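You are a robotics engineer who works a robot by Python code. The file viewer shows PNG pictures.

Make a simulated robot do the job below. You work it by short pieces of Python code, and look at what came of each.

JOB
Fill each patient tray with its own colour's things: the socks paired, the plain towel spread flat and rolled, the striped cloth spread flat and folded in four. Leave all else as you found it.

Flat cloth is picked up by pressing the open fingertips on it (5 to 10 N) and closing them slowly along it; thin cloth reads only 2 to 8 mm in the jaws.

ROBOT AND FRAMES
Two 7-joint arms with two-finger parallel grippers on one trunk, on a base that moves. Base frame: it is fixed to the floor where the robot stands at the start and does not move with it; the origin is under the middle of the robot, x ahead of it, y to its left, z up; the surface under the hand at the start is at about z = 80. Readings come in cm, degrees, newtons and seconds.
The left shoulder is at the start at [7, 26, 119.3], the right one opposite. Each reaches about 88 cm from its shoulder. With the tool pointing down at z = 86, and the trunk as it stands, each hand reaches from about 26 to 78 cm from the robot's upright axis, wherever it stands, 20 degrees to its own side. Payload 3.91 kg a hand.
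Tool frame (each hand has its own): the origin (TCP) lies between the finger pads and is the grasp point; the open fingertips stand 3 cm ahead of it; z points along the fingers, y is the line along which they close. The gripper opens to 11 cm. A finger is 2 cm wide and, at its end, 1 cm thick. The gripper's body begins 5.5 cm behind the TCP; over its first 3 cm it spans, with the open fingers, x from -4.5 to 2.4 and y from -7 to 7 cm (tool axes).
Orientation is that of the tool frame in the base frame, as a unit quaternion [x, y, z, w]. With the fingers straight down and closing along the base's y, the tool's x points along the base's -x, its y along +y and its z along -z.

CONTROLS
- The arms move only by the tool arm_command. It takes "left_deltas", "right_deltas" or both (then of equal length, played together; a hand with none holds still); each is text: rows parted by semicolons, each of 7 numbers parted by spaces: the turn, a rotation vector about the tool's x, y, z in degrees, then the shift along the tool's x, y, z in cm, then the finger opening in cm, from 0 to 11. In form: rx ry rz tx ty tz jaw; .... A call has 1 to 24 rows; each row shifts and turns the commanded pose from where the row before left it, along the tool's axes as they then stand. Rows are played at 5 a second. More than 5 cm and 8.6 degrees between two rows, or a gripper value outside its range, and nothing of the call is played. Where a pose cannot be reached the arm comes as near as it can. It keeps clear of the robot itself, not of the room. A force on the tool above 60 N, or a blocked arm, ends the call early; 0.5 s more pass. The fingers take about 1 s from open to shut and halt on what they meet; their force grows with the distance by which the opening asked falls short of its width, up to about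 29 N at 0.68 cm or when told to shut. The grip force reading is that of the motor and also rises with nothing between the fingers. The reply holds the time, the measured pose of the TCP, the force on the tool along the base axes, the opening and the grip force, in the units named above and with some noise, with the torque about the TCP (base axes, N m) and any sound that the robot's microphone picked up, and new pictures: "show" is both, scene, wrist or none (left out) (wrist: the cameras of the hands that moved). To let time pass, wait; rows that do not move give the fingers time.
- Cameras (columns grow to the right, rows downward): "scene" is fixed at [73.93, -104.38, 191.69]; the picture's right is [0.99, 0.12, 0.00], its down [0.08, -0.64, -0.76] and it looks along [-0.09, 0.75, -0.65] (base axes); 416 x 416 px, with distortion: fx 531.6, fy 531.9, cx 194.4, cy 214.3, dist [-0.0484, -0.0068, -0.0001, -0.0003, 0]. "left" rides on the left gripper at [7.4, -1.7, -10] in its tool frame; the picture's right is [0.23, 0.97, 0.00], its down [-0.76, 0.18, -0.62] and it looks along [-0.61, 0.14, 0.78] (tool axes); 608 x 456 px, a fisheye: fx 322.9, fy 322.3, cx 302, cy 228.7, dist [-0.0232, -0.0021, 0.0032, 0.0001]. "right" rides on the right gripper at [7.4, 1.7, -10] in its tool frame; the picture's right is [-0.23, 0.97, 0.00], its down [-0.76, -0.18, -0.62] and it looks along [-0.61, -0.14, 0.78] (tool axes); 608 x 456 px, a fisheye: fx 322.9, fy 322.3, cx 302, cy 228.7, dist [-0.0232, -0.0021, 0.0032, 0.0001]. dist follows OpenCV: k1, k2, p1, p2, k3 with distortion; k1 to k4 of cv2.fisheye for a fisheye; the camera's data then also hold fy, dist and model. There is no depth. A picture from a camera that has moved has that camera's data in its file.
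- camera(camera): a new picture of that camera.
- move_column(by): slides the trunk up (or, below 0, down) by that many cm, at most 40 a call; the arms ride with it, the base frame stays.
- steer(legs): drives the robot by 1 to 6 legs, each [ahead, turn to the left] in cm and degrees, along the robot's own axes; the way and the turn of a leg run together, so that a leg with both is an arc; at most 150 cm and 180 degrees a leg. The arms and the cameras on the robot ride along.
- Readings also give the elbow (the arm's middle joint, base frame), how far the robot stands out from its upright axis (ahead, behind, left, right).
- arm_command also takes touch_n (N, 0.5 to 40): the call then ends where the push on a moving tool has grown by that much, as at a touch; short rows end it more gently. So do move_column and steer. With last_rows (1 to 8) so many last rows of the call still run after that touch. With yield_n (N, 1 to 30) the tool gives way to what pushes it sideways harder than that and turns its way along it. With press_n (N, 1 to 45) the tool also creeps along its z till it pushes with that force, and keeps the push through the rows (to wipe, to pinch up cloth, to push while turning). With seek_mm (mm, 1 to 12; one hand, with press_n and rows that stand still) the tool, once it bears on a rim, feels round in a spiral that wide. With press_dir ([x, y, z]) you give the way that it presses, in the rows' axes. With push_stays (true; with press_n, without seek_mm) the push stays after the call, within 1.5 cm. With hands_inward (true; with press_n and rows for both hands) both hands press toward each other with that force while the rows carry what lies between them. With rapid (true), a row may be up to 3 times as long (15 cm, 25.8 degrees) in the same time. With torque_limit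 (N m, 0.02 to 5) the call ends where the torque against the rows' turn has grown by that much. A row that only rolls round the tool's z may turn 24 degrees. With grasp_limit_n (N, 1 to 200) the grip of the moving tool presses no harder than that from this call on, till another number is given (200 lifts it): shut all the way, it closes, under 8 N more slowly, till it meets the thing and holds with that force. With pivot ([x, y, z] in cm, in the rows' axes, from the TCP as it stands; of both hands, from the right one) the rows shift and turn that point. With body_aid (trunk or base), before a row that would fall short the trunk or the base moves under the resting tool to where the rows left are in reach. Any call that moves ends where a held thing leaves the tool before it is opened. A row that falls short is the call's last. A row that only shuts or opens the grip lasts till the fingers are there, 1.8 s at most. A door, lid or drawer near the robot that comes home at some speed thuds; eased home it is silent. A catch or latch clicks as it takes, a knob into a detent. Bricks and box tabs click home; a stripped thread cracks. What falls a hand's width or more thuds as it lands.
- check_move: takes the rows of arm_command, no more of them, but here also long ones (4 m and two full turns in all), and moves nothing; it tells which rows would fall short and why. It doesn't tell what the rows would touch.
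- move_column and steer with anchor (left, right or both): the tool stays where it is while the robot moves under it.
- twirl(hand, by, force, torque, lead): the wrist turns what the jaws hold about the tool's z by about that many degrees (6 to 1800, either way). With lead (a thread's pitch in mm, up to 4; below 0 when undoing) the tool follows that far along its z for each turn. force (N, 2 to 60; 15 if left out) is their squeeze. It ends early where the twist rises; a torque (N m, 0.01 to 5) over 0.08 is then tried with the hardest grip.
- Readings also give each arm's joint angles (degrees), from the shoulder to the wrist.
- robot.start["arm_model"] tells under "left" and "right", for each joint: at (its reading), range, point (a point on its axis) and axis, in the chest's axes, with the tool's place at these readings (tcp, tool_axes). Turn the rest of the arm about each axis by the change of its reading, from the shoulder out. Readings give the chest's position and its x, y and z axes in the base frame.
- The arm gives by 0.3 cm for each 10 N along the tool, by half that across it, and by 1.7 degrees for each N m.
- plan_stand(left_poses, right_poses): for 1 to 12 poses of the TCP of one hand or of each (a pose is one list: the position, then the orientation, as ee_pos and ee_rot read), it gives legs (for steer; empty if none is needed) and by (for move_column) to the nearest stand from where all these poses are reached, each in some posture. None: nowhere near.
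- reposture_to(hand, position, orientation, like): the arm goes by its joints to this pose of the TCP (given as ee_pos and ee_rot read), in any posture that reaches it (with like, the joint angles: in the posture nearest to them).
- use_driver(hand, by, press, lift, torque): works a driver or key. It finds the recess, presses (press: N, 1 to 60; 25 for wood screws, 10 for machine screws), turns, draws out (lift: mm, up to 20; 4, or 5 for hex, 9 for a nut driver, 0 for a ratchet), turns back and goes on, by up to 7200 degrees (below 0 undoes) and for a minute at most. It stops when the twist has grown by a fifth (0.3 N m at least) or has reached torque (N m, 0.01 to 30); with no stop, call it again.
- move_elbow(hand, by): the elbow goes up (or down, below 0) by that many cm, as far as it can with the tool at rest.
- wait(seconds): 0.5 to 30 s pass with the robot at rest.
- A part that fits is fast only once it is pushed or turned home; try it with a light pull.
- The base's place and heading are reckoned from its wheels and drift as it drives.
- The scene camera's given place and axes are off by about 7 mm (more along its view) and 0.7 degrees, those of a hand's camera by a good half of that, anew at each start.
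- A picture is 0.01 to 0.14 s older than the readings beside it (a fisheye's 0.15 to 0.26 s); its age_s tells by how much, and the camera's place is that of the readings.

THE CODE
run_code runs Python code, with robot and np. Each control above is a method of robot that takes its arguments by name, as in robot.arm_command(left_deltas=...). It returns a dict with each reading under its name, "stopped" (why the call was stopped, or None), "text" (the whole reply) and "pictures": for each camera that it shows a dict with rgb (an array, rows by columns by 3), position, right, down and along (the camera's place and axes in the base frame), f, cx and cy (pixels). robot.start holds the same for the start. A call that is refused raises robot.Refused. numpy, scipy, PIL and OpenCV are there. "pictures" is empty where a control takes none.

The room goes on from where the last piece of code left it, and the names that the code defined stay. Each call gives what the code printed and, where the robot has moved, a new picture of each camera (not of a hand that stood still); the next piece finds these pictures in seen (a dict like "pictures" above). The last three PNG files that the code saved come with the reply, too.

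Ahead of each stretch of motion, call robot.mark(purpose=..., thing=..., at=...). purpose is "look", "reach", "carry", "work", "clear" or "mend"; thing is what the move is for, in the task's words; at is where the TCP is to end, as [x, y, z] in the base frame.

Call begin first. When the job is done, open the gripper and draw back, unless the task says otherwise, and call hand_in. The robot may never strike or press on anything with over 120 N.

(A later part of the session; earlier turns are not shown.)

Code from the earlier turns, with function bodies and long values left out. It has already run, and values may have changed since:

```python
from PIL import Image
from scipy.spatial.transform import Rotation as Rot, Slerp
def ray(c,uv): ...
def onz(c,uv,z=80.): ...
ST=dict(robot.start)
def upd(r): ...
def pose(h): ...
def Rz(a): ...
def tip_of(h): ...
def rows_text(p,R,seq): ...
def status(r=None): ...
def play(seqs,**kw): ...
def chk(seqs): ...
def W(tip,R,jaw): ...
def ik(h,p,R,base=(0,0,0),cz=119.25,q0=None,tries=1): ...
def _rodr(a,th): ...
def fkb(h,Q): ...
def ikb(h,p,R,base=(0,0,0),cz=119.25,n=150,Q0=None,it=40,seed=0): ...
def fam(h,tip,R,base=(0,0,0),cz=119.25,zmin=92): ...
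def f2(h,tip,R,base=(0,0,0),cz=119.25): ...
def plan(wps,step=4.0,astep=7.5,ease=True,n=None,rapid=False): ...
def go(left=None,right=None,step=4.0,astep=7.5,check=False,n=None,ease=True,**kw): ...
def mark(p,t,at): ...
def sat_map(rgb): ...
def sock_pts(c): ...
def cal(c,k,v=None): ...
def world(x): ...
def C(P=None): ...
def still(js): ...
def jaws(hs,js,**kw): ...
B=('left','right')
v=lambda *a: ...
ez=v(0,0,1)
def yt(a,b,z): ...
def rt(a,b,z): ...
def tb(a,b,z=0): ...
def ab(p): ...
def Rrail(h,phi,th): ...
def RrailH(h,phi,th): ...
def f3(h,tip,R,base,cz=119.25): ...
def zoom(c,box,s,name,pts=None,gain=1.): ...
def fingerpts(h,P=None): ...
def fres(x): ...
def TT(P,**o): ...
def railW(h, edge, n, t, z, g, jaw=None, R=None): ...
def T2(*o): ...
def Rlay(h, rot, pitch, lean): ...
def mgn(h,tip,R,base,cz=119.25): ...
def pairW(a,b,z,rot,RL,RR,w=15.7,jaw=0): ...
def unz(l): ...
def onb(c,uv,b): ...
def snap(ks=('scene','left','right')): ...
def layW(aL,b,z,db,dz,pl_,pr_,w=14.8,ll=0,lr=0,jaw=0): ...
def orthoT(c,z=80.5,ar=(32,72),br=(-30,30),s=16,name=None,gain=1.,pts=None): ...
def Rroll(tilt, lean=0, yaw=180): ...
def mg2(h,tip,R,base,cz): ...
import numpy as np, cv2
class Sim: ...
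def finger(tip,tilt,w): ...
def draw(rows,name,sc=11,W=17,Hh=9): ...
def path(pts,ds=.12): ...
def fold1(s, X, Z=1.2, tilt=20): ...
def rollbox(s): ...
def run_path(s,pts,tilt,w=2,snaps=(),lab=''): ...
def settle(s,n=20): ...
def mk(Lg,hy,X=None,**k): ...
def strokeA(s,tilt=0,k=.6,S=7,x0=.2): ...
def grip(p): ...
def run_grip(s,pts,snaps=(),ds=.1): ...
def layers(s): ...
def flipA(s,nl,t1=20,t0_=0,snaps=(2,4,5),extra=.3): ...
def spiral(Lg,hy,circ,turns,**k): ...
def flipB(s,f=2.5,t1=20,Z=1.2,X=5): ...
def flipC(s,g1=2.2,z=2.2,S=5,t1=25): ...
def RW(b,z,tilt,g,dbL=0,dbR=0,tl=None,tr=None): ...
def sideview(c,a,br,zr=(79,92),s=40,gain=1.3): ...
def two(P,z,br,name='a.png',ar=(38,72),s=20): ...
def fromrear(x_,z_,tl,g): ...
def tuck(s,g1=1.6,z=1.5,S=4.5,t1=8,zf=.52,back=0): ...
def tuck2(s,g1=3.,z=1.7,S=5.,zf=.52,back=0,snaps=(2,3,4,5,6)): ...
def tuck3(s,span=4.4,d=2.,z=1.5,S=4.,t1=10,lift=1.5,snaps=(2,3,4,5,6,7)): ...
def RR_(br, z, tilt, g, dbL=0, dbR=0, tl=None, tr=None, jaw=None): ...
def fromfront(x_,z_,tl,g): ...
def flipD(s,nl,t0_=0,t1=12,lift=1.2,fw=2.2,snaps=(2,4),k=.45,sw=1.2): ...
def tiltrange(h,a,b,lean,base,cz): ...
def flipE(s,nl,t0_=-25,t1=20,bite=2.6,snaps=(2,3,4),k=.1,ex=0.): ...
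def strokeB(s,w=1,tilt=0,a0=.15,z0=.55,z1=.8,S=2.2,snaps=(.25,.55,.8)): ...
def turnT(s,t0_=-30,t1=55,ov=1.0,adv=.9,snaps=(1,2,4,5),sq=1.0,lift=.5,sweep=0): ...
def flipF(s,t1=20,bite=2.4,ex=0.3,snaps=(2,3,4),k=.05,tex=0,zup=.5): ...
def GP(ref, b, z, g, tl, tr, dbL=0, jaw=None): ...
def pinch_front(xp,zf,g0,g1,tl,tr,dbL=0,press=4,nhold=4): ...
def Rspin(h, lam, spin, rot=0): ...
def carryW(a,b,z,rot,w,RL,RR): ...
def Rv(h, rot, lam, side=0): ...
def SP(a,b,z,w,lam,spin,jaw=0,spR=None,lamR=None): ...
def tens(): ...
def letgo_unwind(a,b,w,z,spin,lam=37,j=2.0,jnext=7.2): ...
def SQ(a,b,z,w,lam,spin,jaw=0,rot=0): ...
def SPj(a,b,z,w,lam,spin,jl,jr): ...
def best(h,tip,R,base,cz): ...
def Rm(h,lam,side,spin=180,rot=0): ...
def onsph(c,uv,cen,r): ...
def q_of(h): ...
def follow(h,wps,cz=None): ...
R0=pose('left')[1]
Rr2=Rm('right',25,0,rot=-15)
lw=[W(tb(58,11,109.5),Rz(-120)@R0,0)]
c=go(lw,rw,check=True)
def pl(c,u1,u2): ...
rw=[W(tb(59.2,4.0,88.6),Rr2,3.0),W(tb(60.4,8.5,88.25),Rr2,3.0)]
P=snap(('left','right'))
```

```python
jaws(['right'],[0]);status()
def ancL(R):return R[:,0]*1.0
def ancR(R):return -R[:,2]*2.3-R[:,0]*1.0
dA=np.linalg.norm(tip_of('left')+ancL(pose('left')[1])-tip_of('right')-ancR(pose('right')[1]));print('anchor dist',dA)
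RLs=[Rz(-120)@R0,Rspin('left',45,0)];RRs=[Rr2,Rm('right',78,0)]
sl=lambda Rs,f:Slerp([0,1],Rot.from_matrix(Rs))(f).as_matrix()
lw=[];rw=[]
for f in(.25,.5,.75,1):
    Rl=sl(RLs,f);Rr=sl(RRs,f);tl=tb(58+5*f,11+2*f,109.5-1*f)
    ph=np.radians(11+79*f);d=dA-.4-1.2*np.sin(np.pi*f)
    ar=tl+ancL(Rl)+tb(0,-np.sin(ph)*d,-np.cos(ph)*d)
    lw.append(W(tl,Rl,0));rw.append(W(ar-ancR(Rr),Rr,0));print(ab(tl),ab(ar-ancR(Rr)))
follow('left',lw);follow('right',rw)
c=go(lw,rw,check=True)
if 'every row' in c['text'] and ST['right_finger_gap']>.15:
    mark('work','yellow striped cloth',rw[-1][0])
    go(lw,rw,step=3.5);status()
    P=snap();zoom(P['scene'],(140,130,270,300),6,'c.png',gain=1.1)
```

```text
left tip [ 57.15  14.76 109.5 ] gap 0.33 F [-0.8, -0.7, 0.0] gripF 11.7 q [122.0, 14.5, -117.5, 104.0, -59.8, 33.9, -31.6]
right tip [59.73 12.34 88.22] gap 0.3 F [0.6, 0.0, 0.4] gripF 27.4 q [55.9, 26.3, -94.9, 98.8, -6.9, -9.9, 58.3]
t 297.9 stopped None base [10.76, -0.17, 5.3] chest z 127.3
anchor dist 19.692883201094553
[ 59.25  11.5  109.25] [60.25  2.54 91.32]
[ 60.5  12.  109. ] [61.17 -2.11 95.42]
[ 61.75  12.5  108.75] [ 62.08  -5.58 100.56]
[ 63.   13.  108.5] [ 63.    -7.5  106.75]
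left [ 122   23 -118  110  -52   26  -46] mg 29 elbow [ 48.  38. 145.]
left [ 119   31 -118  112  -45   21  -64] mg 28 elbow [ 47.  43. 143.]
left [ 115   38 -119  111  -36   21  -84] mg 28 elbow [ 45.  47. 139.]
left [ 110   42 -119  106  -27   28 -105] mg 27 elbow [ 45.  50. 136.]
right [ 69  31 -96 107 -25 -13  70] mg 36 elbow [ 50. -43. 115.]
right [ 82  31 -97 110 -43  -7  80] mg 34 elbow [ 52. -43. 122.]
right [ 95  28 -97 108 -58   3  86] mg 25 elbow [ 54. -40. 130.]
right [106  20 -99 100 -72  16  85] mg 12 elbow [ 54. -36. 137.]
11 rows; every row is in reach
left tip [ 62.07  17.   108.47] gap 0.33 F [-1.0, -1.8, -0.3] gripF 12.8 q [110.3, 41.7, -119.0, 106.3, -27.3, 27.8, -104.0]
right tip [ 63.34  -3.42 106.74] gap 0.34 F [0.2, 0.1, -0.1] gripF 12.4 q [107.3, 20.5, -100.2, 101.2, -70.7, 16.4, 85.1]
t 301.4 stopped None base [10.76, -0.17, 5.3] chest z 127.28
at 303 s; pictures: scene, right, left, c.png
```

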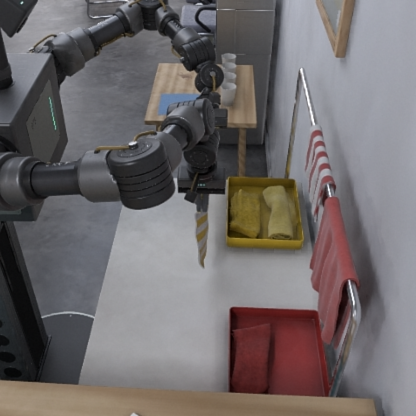

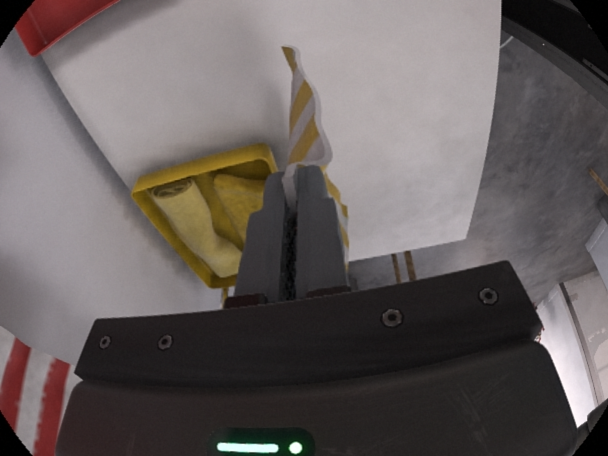

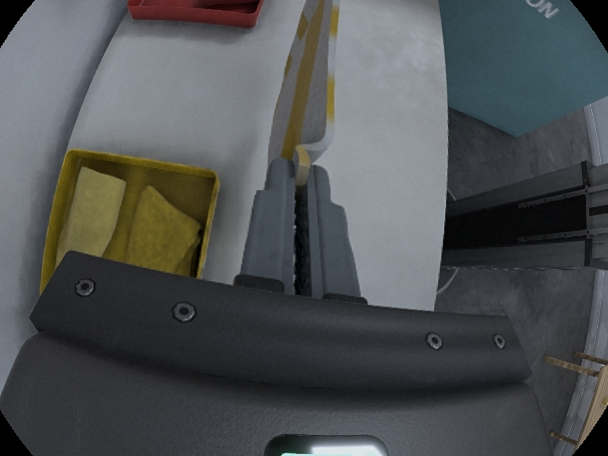

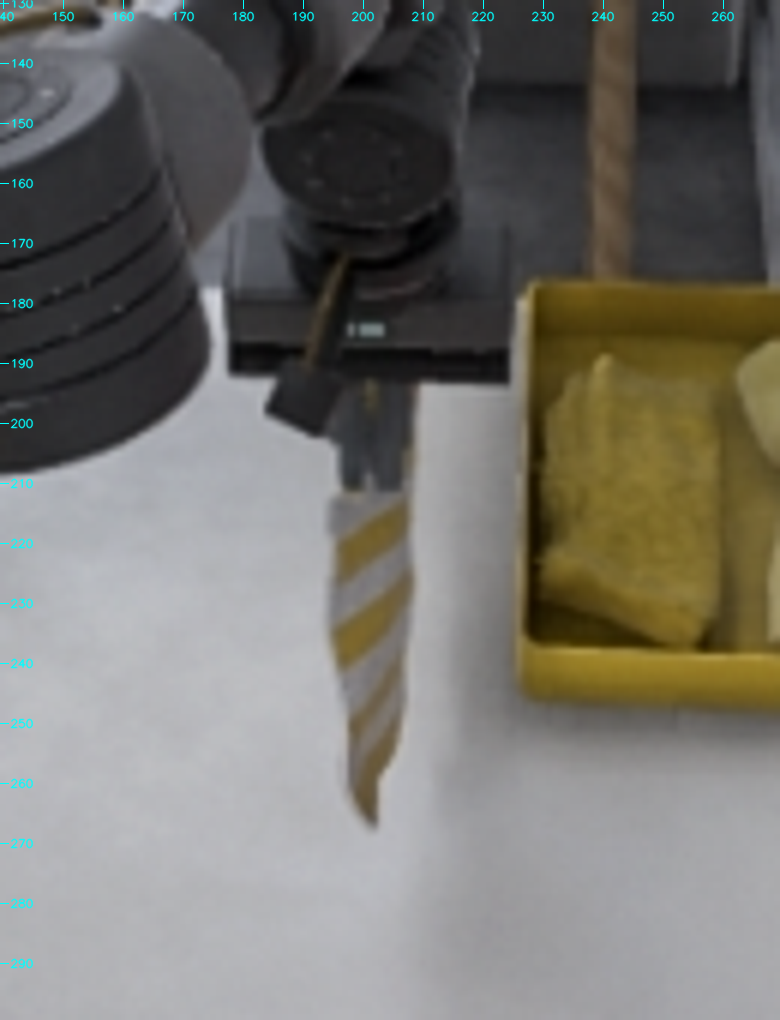

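```python
def lay2(a,z,dz,sd,jl=0,jr=0,bl=13,br=-7.6,lamL=45,lamR=78):
    return W(tb(a,bl,z),Rv('left',0,lamL,sd),jl),W(tb(a,br,z-dz),Rm('right',lamR,sd),jr)
s=[lay2(67.3,107,1.75,0),lay2(66,103.7,1.75,3),lay2(61,99,1.7,8),lay2(54,93,1.6,11),lay2(47,86,1.3,11),lay2(43.6,82.5,1.1,10)]
rel=[lay2(43.2,82.5,1.0,10,1.6,1.6),lay2(42.2,82.4,.7,9,2.6,2.6),lay2(40.5,82.6,.6,8,2.8,2.8),lay2(40.5,86,0,4,3,3,lamL=60)]
follow('left',unz(s+rel)[0]);follow('right',unz(s+rel)[1])
c=go(*unz(s+rel),check=True)
if 'every row' in c['text']:
    mark('work','yellow striped cloth',s[-1][0][0])
    go(*unz(s),step=2.8);status()
    P=snap();two(P,80.5,(-16,20),'a.png',ar=(36,72),s=17)
```

```text
left [ 107   38 -120   96  -26   33 -108] mg 27 elbow [ 47.  47. 135.]
left [ 105   40 -121  100  -24   26 -111] mg 25 elbow [ 47.  48. 133.]
left [ 100   44 -123  112  -19   11 -117] mg 23 elbow [ 45.  51. 131.]
left [  91   48 -127  122  -13   -4 -126] mg 20 elbow [ 43.  53. 126.]
left [  78   50 -130  125   -5  -13 -139] mg 16 elbow [ 42.  53. 120.]
left [  71   49 -131  124    0  -15 -144] mg 15 elbow [ 41.  53. 117.]
left [  71   50 -132  125    0  -16 -145] mg 15 elbow [ 40.  53. 117.]
left [  70   50 -132  126    0  -16 -145] mg 15 elbow [ 40.  53. 116.]
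left [  69   51 -132  128    1  -18 -145] mg 14 elbow [ 40.  54. 116.]
left [  85   39 -135  137  -19  -33 -115] mg 6 elbow [ 47.  48. 122.]
right [ 106   17 -103   89  -70   18   76] mg 14 elbow [ 55. -34. 137.]
right [ 102   19 -103   96  -67   10   80] mg 17 elbow [ 55. -35. 134.]
right [  98   21 -104  111  -65   -6   90] mg 19 elbow [ 55. -36. 131.]
right [  91   19 -109  124  -64  -23  102] mg 19 elbow [ 55. -35. 127.]
right [  81   14 -116  129  -65  -38  109] mg 15 elbow [ 55. -32. 120.]
right [  76   12 -119  128  -65  -44  111] mg 15 elbow [ 55. -31. 116.]
right [  76   12 -119  129  -65  -45  112] mg 14 elbow [ 55. -31. 117.]
right [  76   11 -119  130  -66  -45  115] mg 13 elbow [ 55. -30. 117.]
right [  76    9 -120  133  -68  -45  120] mg 11 elbow [ 55. -29. 116.]
right [  82   10 -116  137  -68  -36  123] mg 7 elbow [ 56. -29. 121.]
15 rows; every row is in reach
left tip [42.68 15.71 82.53] gap 0.33 F [-0.5, -1.7, -0.3] gripF 12.6 q [66.2, 50.9, -123.4, 124.7, -5.2, -16.5, -144.8]
right tip [44.06 -4.65 81.31] gap 0.34 F [0.1, 0.4, 0.2] gripF 12.2 q [75.4, 12.7, -118.9, 128.9, -64.5, -45.3, 110.2]
t 307.9 stopped None base [10.76, -0.17, 5.3] chest z 127.27
at 308 s; pictures: scene, right, left, a.png
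```

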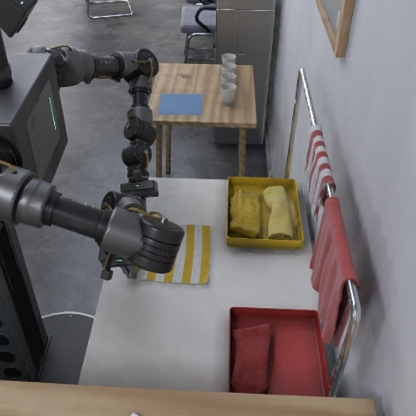

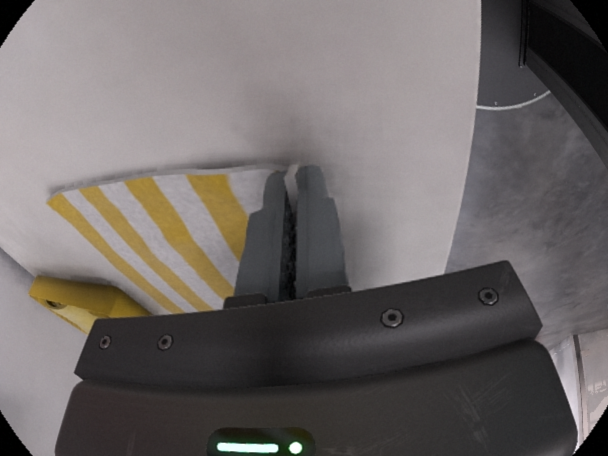

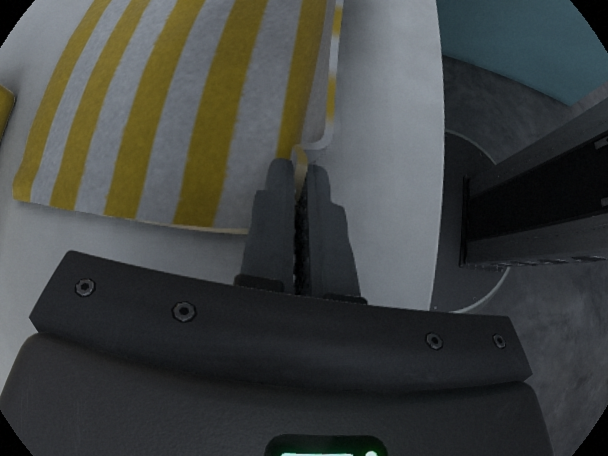

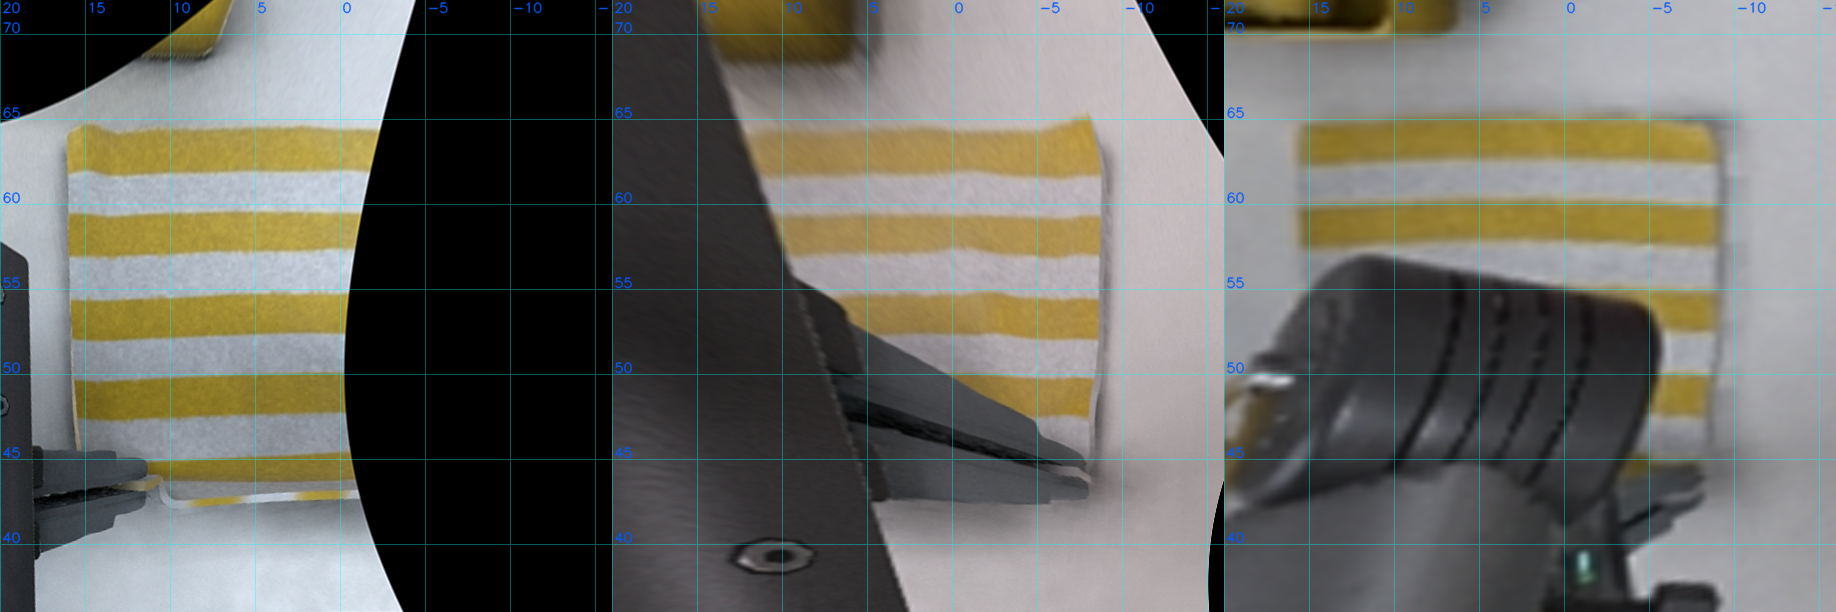

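```python
rel=[lay2(43.2,82.4,1.0,10,1.5,1.5),lay2(42.0,82.2,.5,8,2.6,2.6),lay2(40.2,82.2,.4,5,2.8,2.8,bl=13.3)]
hov=[lay2(40.3,84,0,2,3,3,bl=13.8,lamL=52,lamR=80),lay2(41.6,85.5,0,0,3,3,bl=14.5,br=-7.3,lamL=72,lamR=82)]
follow('left',unz(rel+hov)[0]);follow('right',unz(rel+hov)[1])
c=go(*unz(rel+hov),check=True)
if 'every row' in c['text']:
    mark('clear','yellow striped cloth',hov[-1][0][0])
    go(*unz(rel),n=5,ease=False);go(*unz(hov));status()
    upd(robot.wait(seconds=1))
    P=snap();two(P,80.5,(-16,20),'a.png',ar=(34,70),s=17)
```

```text
left [  66   52 -124  125   -5  -16 -146] mg 19 elbow [ 39.  54. 115.]
left [  66   52 -124  125   -6  -16 -145] mg 18 elbow [ 39.  54. 115.]
left [  66   53 -125  127   -7  -15 -143] mg 17 elbow [ 38.  54. 115.]
left [  73   50 -126  131  -17  -21 -130] mg 12 elbow [ 41.  53. 118.]
left [  88   31 -129  135  -40  -29  -94] mg 8 elbow [ 50.  43. 124.]
right [  76   12 -119  129  -65  -45  112] mg 14 elbow [ 55. -31. 116.]
right [  76   11 -119  130  -65  -43  114] mg 13 elbow [ 55. -30. 117.]
right [  75   11 -119  132  -65  -42  115] mg 12 elbow [ 55. -30. 116.]
right [  80   10 -117  133  -67  -34  119] mg 11 elbow [ 55. -29. 119.]
right [  83    9 -115  131  -67  -26  118] mg 13 elbow [ 56. -29. 121.]
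7 rows; every row is in reach
left tip [40.6  17.2  85.44] gap 2.94 F [-0.7, -0.9, 0.1] gripF 0.0 q [85.8, 31.0, -124.6, 135.3, -44.6, -28.6, -92.3]
right tip [41.96 -4.53 85.54] gap 2.95 F [0.3, 0.0, 0.1] gripF 0.0 q [83.4, 9.9, -115.4, 131.6, -66.3, -26.3, 118.2]
t 310.9 stopped None base [10.76, -0.17, 5.3] chest z 127.22
at 312 s; pictures: scene, right, left, a.png
```

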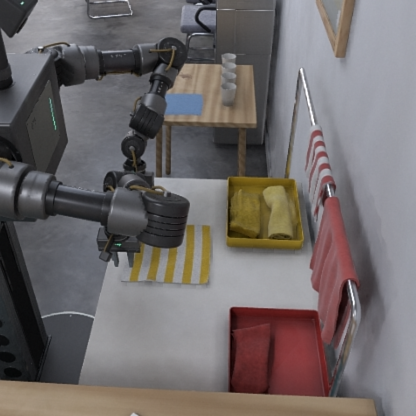

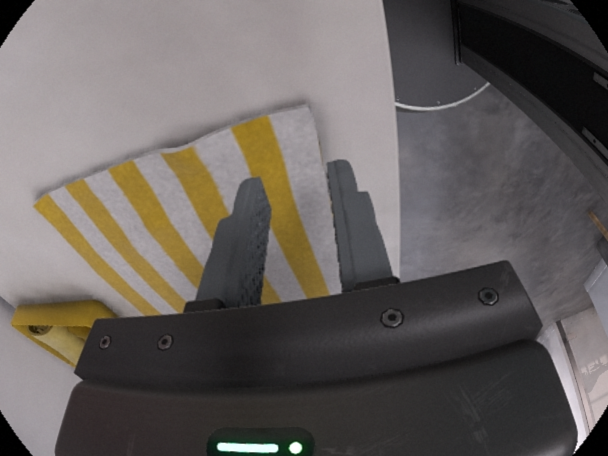

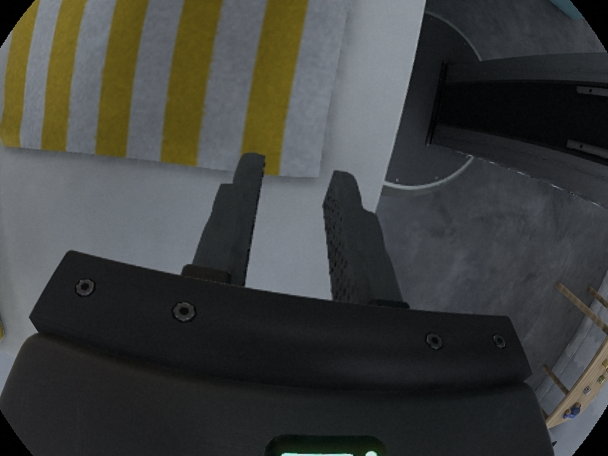

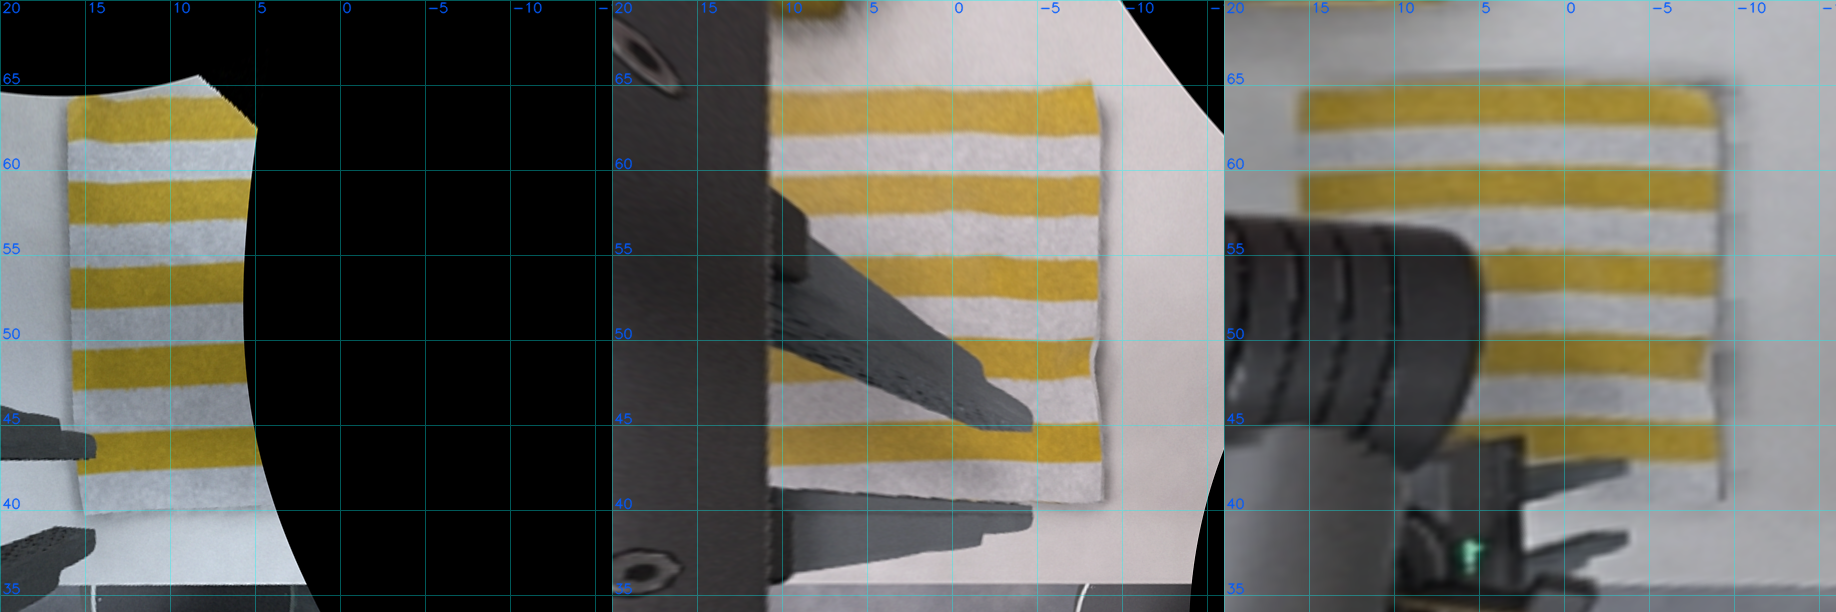

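```python
RL=Rv('left',0,76,0);RR=Rm('right',84,0)
lw=[W(tb(41.0,13.9,82.5),RL,3),W(tb(41.0,13.9,80.8),RL,3)];rw=[W(tb(41.65,-7.5,82.5),RR,3),W(tb(41.65,-7.5,80.7),RR,3)]
c=go(lw,rw,check=True)
if 'every row' in c['text']:
    mark('reach','yellow striped cloth',lw[-1][0])
    go(lw,rw,step=2)
    jaws(B,[3]*4,press_n=5);status()
    jaws(B,[1.5,0],press_n=5);status()
    P=snap()
    Image.fromarray(np.hstack([zoom(P['left'],(200,90,400,260),4,None,gain=1.7),zoom(P['right'],(200,90,400,260),4,None,gain=1.2)])).save('a.png')
    two(P,80.5,(-16,20),'b.png',ar=(34,70),s=17)
```

```text
3 rows; every row is in reach
left tip [40.05 16.43 80.53] gap 2.94 F [-0.6, -0.6, 4.0] gripF 0.7 q [79.3, 25.6, -126.0, 129.1, -45.6, -33.0, -91.9]
right tip [42.09 -4.8  80.36] gap 2.95 F [0.5, -0.6, 7.2] gripF 0.1 q [76.7, 9.7, -118.3, 123.8, -65.0, -30.2, 111.6]
t 314.5 stopped None base [10.76, -0.17, 5.3] chest z 127.23
left tip [40.04 16.39 80.52] gap 0.44 F [0.0, -0.7, 5.8] gripF 13.2 q [79.4, 25.3, -126.0, 129.2, -46.0, -33.2, -91.4]
right tip [42.09 -4.79 80.4 ] gap 0.45 F [0.7, -0.3, 3.9] gripF 12.9 q [76.7, 9.8, -118.1, 123.7, -64.9, -29.7, 111.4]
t 316.9 stopped None base [10.76, -0.17, 5.3] chest z 127.22
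at 317 s; pictures: scene, right, left, a.png, b.png
```

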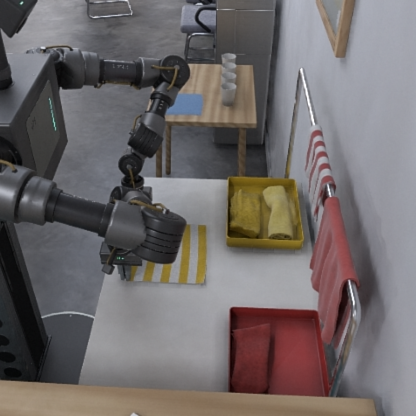

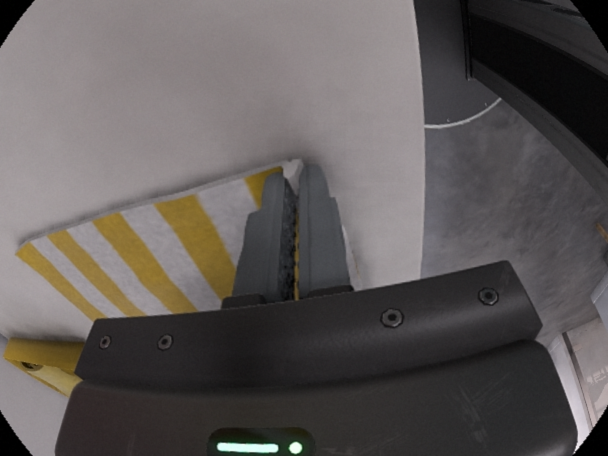

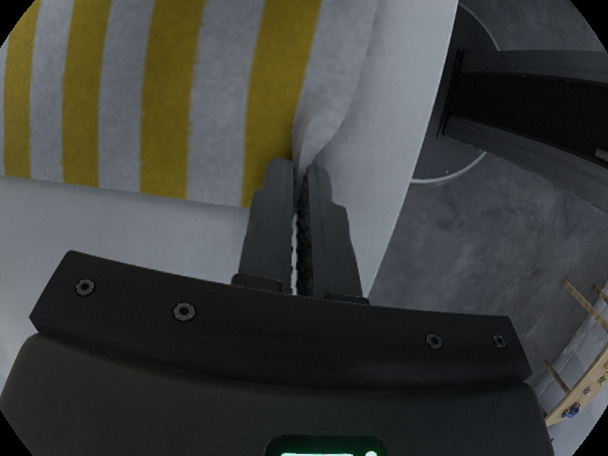

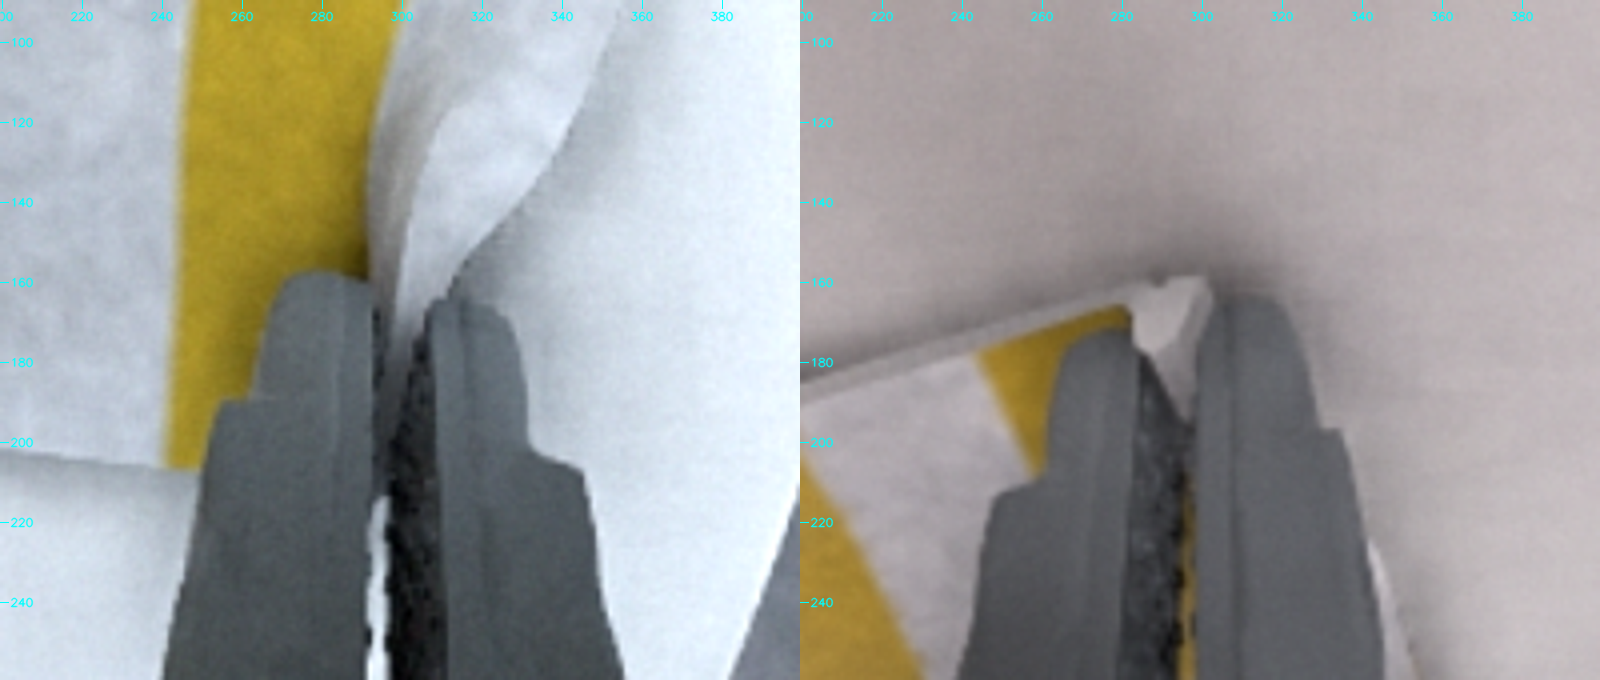

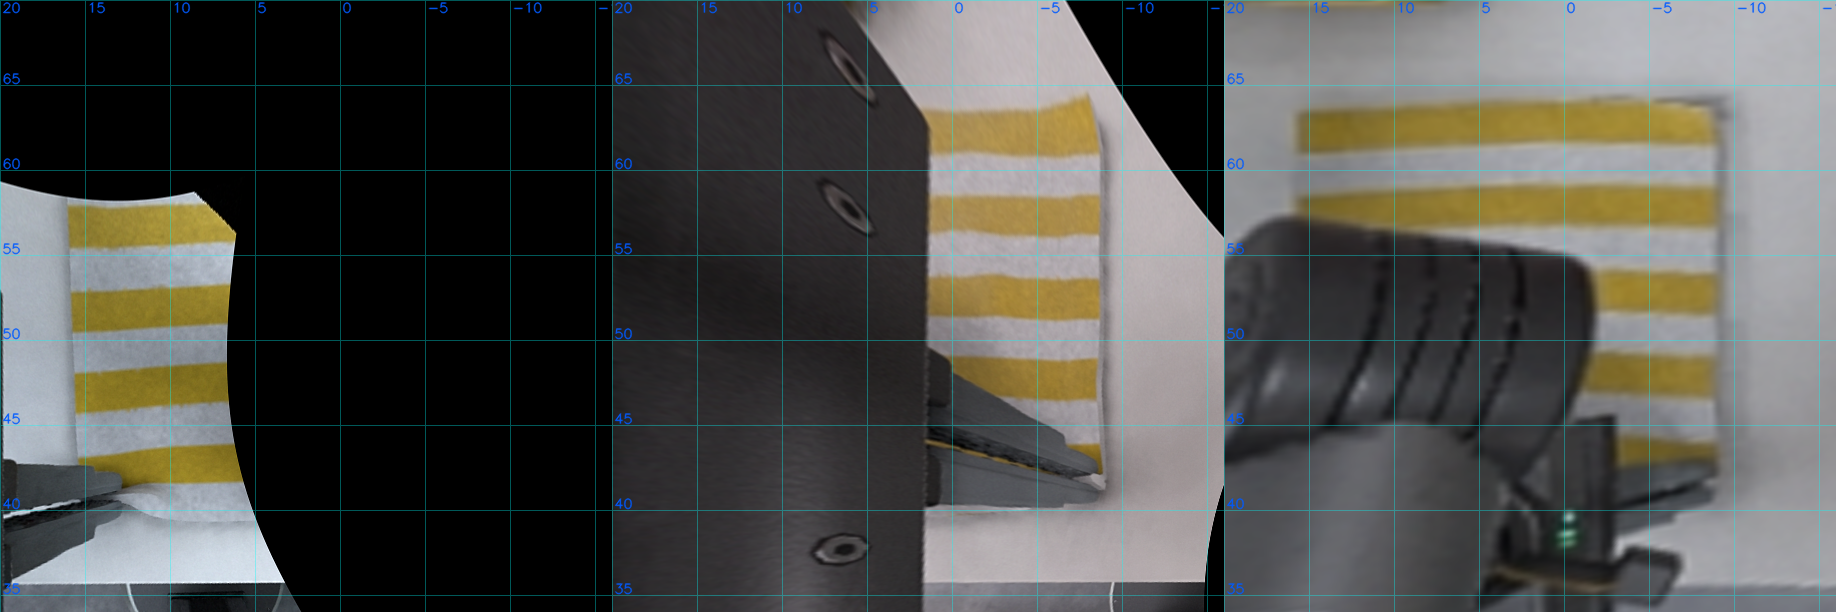

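```python
def f1(f,z,sd,j=0,da=0):
    return W(tb(41.0+f*(60.5-41.0)+da,13.9+.6*f,z),Rv('left',0,76,sd),j),W(tb(41.65+f*(61.2-41.65)+da,-7.5+.35*f,z),Rm('right',84,sd),j)
s=[f1(.12,84,0),f1(.33,87.3,-2),f1(.55,88.4,-6),f1(.8,85.6,-11),f1(1,81.7,-14)]
c=go(*unz(s),check=True)
if 'every row' in c['text']:
    mark('work','yellow striped cloth',s[-1][0][0])
    go(*unz(s),step=2.6);status()
    P=snap()
    Image.fromarray(np.hstack([zoom(P['left'],(200,90,400,260),4,None,gain=1.7),zoom(P['right'],(200,90,400,260),4,None,gain=1.2)])).save('a.png')
    two(P,80.7,(-14,20),'b.png',ar=(44,70),s=18)
```

```text
8 rows; every row is in reach
left tip [59.41 18.38 81.53] gap 0.43 F [-1.0, -0.8, 0.4] gripF 12.9 q [85.8, 17.9, -123.7, 80.6, -47.9, 20.1, -114.3]
right tip [61.43 -3.12 81.6 ] gap 0.45 F [0.3, -0.2, 0.9] gripF 12.8 q [82.4, 7.9, -115.3, 73.2, -61.9, 15.1, 69.3]
t 319.6 stopped None base [10.76, -0.17, 5.3] chest z 127.58
at 320 s; pictures: scene, right, left, a.png, b.png
```

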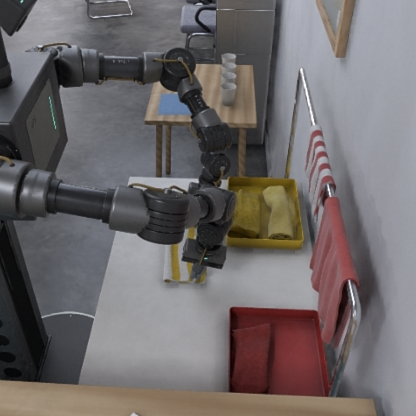

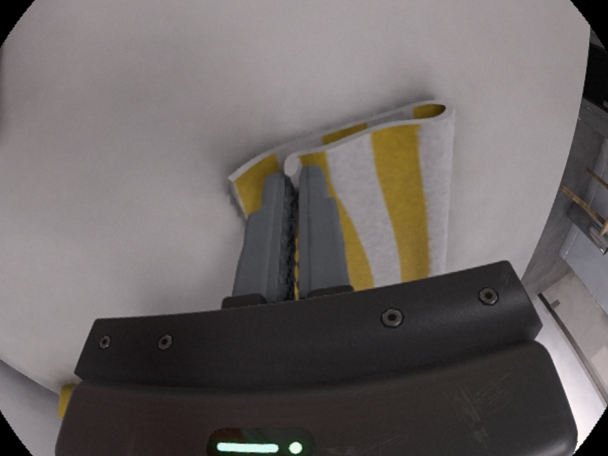

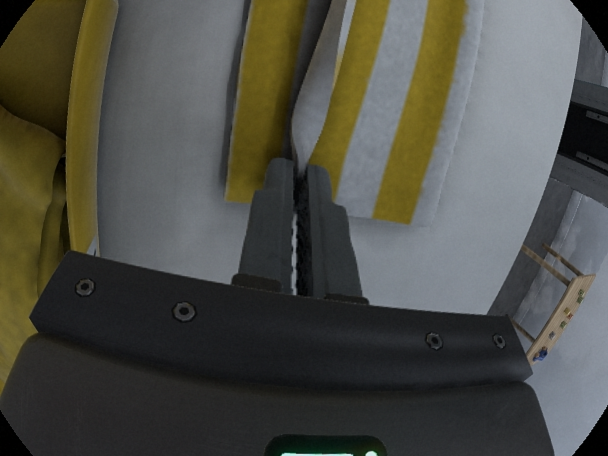

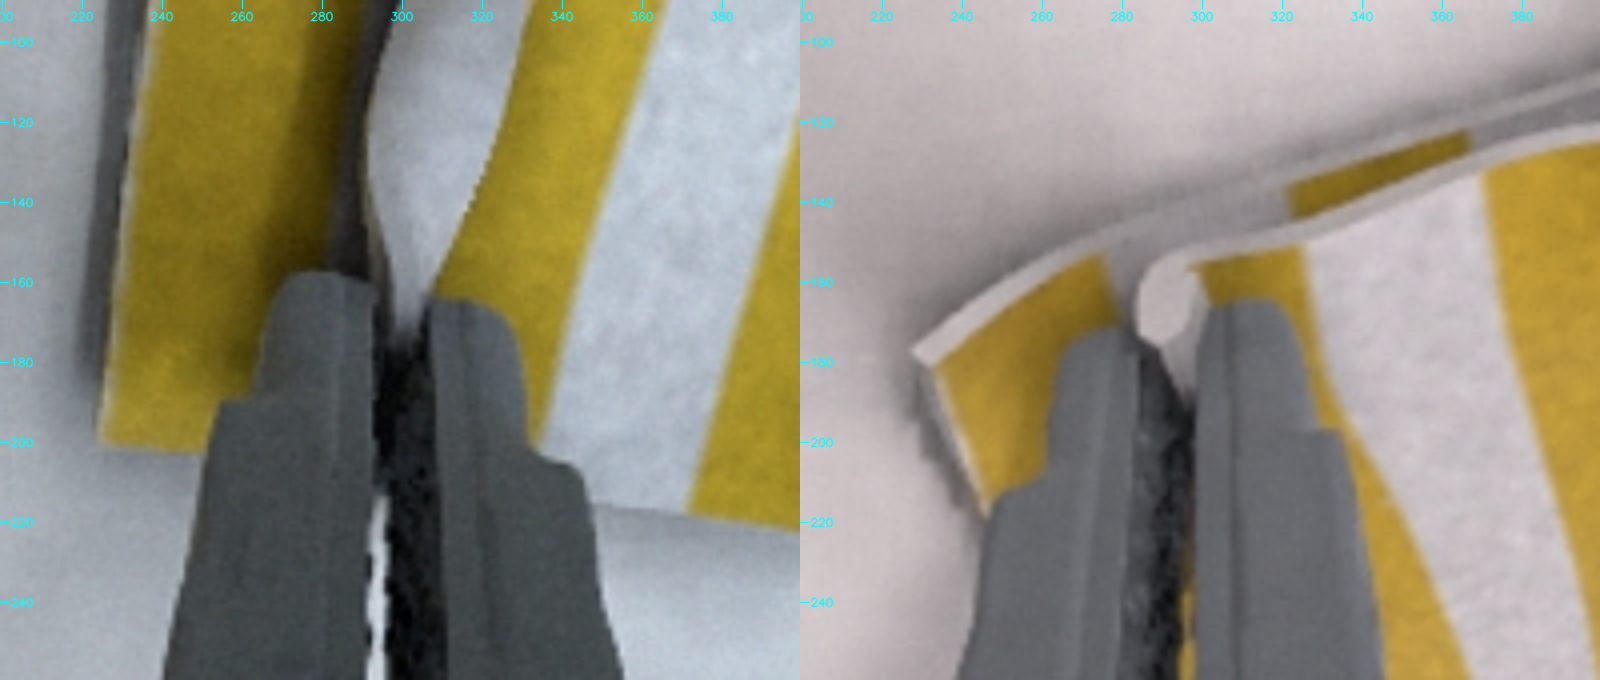

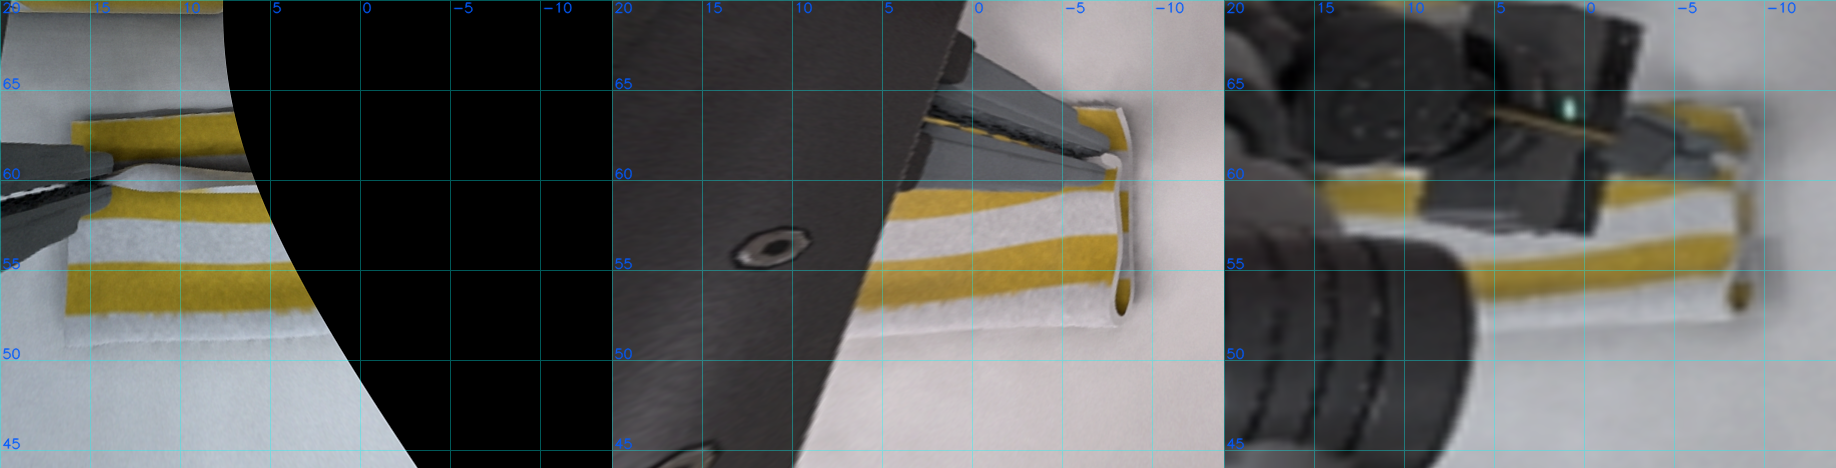

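```python
rel=[f1(1,81.8,-14,1.5,.7),f1(1,82.0,-13,2.6,1.4),f1(1,82.5,-11,2.8,3.0),f1(1,85,-8,3,3.8)]
Rf=Rroll(5,0)
lw=[W(tb(62,15,87.5),Rz(40)@Rv('left',0,82,-3),3),W(tb(57.3,15,85.5),Rf,3.2)]
rw=[W(tb(65,-15,92),Rm('right',72,10,spin=150),3.5),W(tb(64,-31,99),Rm('right',60,25,spin=120),4.5)]
follow('left',lw);follow('right',rw)
c=go(unz(rel)[0]+lw,unz(rel)[1]+rw,check=True)
if 'every row' in c['text']:
    mark('clear','yellow striped cloth',rel[-1][0][0])
    go(*unz(rel[:3]),n=5,ease=False)
    mark('reach','yellow striped cloth',lw[-1][0])
    go([rel[3][0]]+lw,[rel[3][1]]+rw,rapid=True,astep=11,step=5);status();print(ab(ST['right_elbow']))
    P=snap()
    two(P,80.7,(-14,20),'b.png',ar=(44,70),s=18)
```

```text
left [  90   24 -114   99  -57   -4  -67] mg 26 elbow [ 52.  39. 127.]
left [  85   24 -109  104  -65   -9  -13] mg 18 elbow [ 52.  39. 123.]
right [  95   33 -115  106  -47   -6   40] mg 31 elbow [ 52. -44. 129.]
right [ 102   68 -119  115  -34    1  -20] mg 27 elbow [ 36. -60. 130.]
16 rows; every row is in reach
left tip [56.21 18.69 85.51] gap 3.03 F [-0.3, -0.8, 0.6] gripF 0.1 q [86.0, 22.7, -110.5, 104.6, -64.7, -8.2, -11.3]
right tip [ 65.88 -26.91  98.89] gap 4.39 F [0.3, -0.1, 0.4] gripF 0.0 q [102.7, 68.8, -118.7, 115.4, -34.7, 2.0, -20.4]
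t 323.8 stopped None base [10.76, -0.17, 5.3] chest z 127.16
[ 35.6  -60.02 129.3 ]
at 324 s; pictures: scene, right, left, b.png
```

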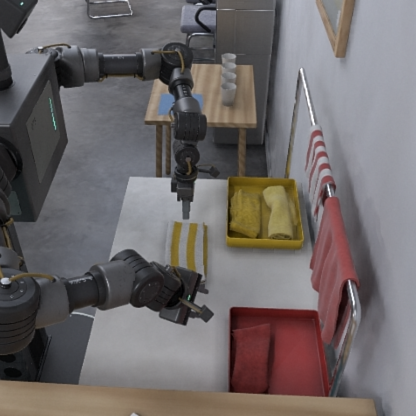

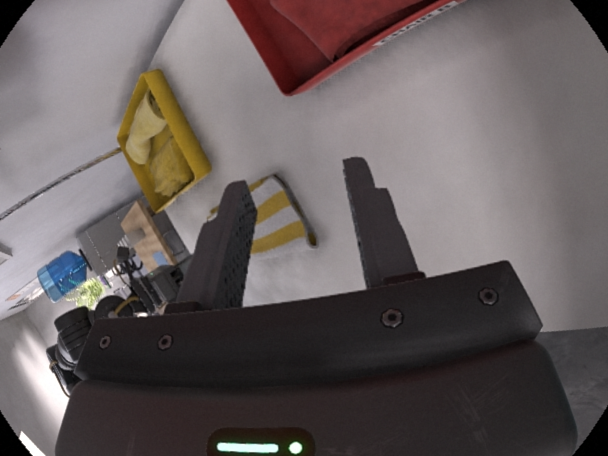

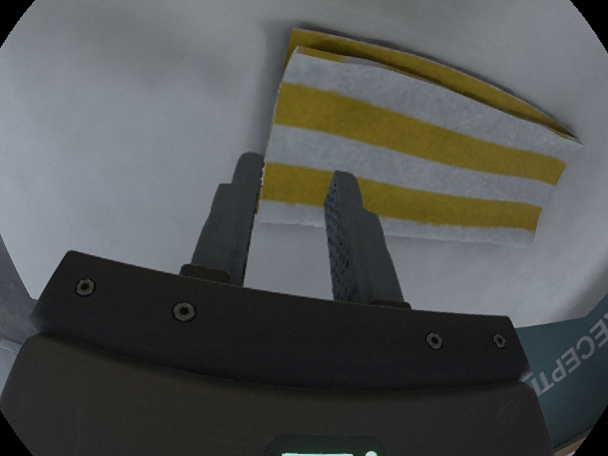

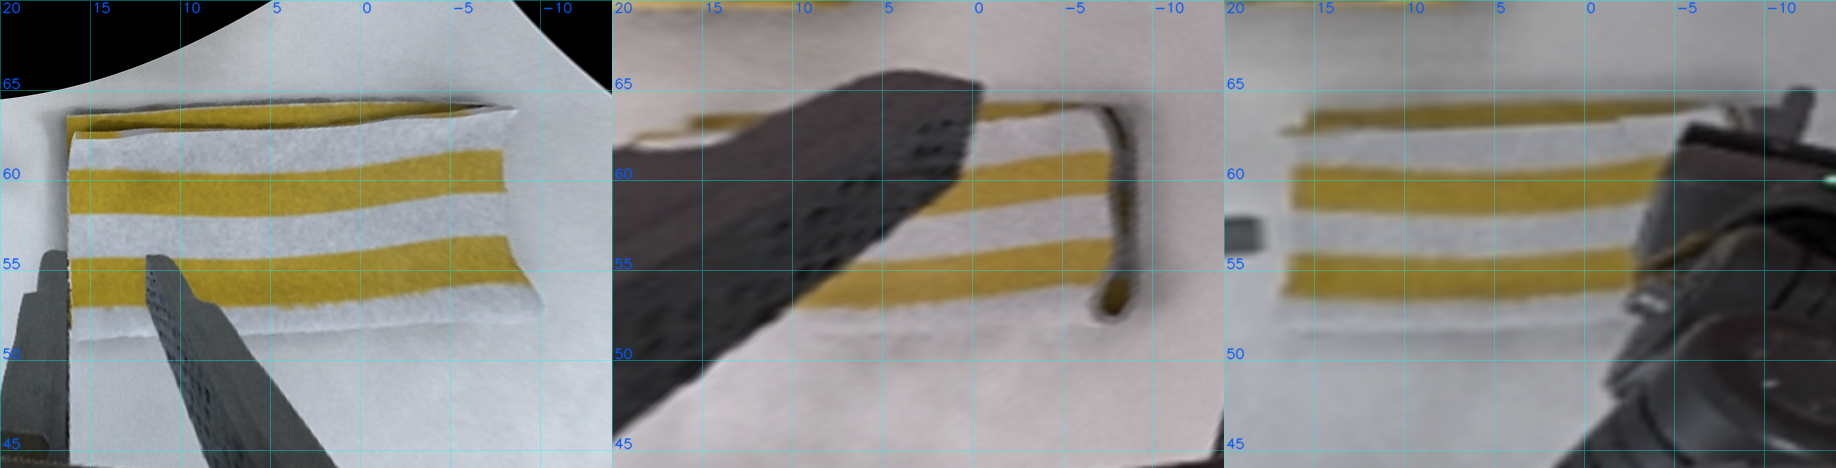

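```python
mark('reach','yellow striped cloth',W(tb(57.4,14.95,80.6),Rf,3.4)[0])
go([W(tb(57.4,14.95,82.5),Rf,3.4),W(tb(57.4,14.95,80.85),Rf,3.4)],step=2)
jaws(['left'],[3.4]*4,press_n=5);status()
jaws(['left'],[1.7,0],press_n=5);status()
P=snap(('left','scene'))
zoom(P['left'],(160,60,460,300),4,'a.png',gain=1.6)
Image.fromarray(np.hstack([orthoT(P['left'],80.7,(44,70),(-14,20),24,gain=1.4),orthoT(P['scene'],80.7,(44,70),(-14,20),24,gain=1.1)])).save('b.png')
```

```text
left tip [56.32 18.58 80.58] gap 3.33 F [-0.6, -0.1, 2.4] gripF 0.1 q [80.4, 21.8, -112.1, 98.7, -60.5, -11.2, -16.8]
right tip [ 65.83 -26.9   98.87] gap 4.39 F [0.7, -0.2, 0.2] gripF 0.1 q [102.7, 68.7, -118.7, 115.4, -34.8, 1.9, -20.2]
t 326.3 stopped None base [10.76, -0.17, 5.3] chest z 127.16
left tip [56.32 18.45 80.55] gap 0.94 F [-0.4, -1.7, 5.4] gripF 14.4 q [80.3, 21.7, -112.0, 98.6, -60.5, -11.2, -16.9]
right tip [ 65.79 -26.93  98.88] gap 4.39 F [0.5, -0.4, 0.2] gripF 0.0 q [102.7, 68.7, -118.8, 115.4, -34.8, 1.9, -20.2]
t 328.6 stopped None base [10.76, -0.17, 5.3] chest z 127.17
at 329 s; pictures: scene, left, a.png, b.png
```

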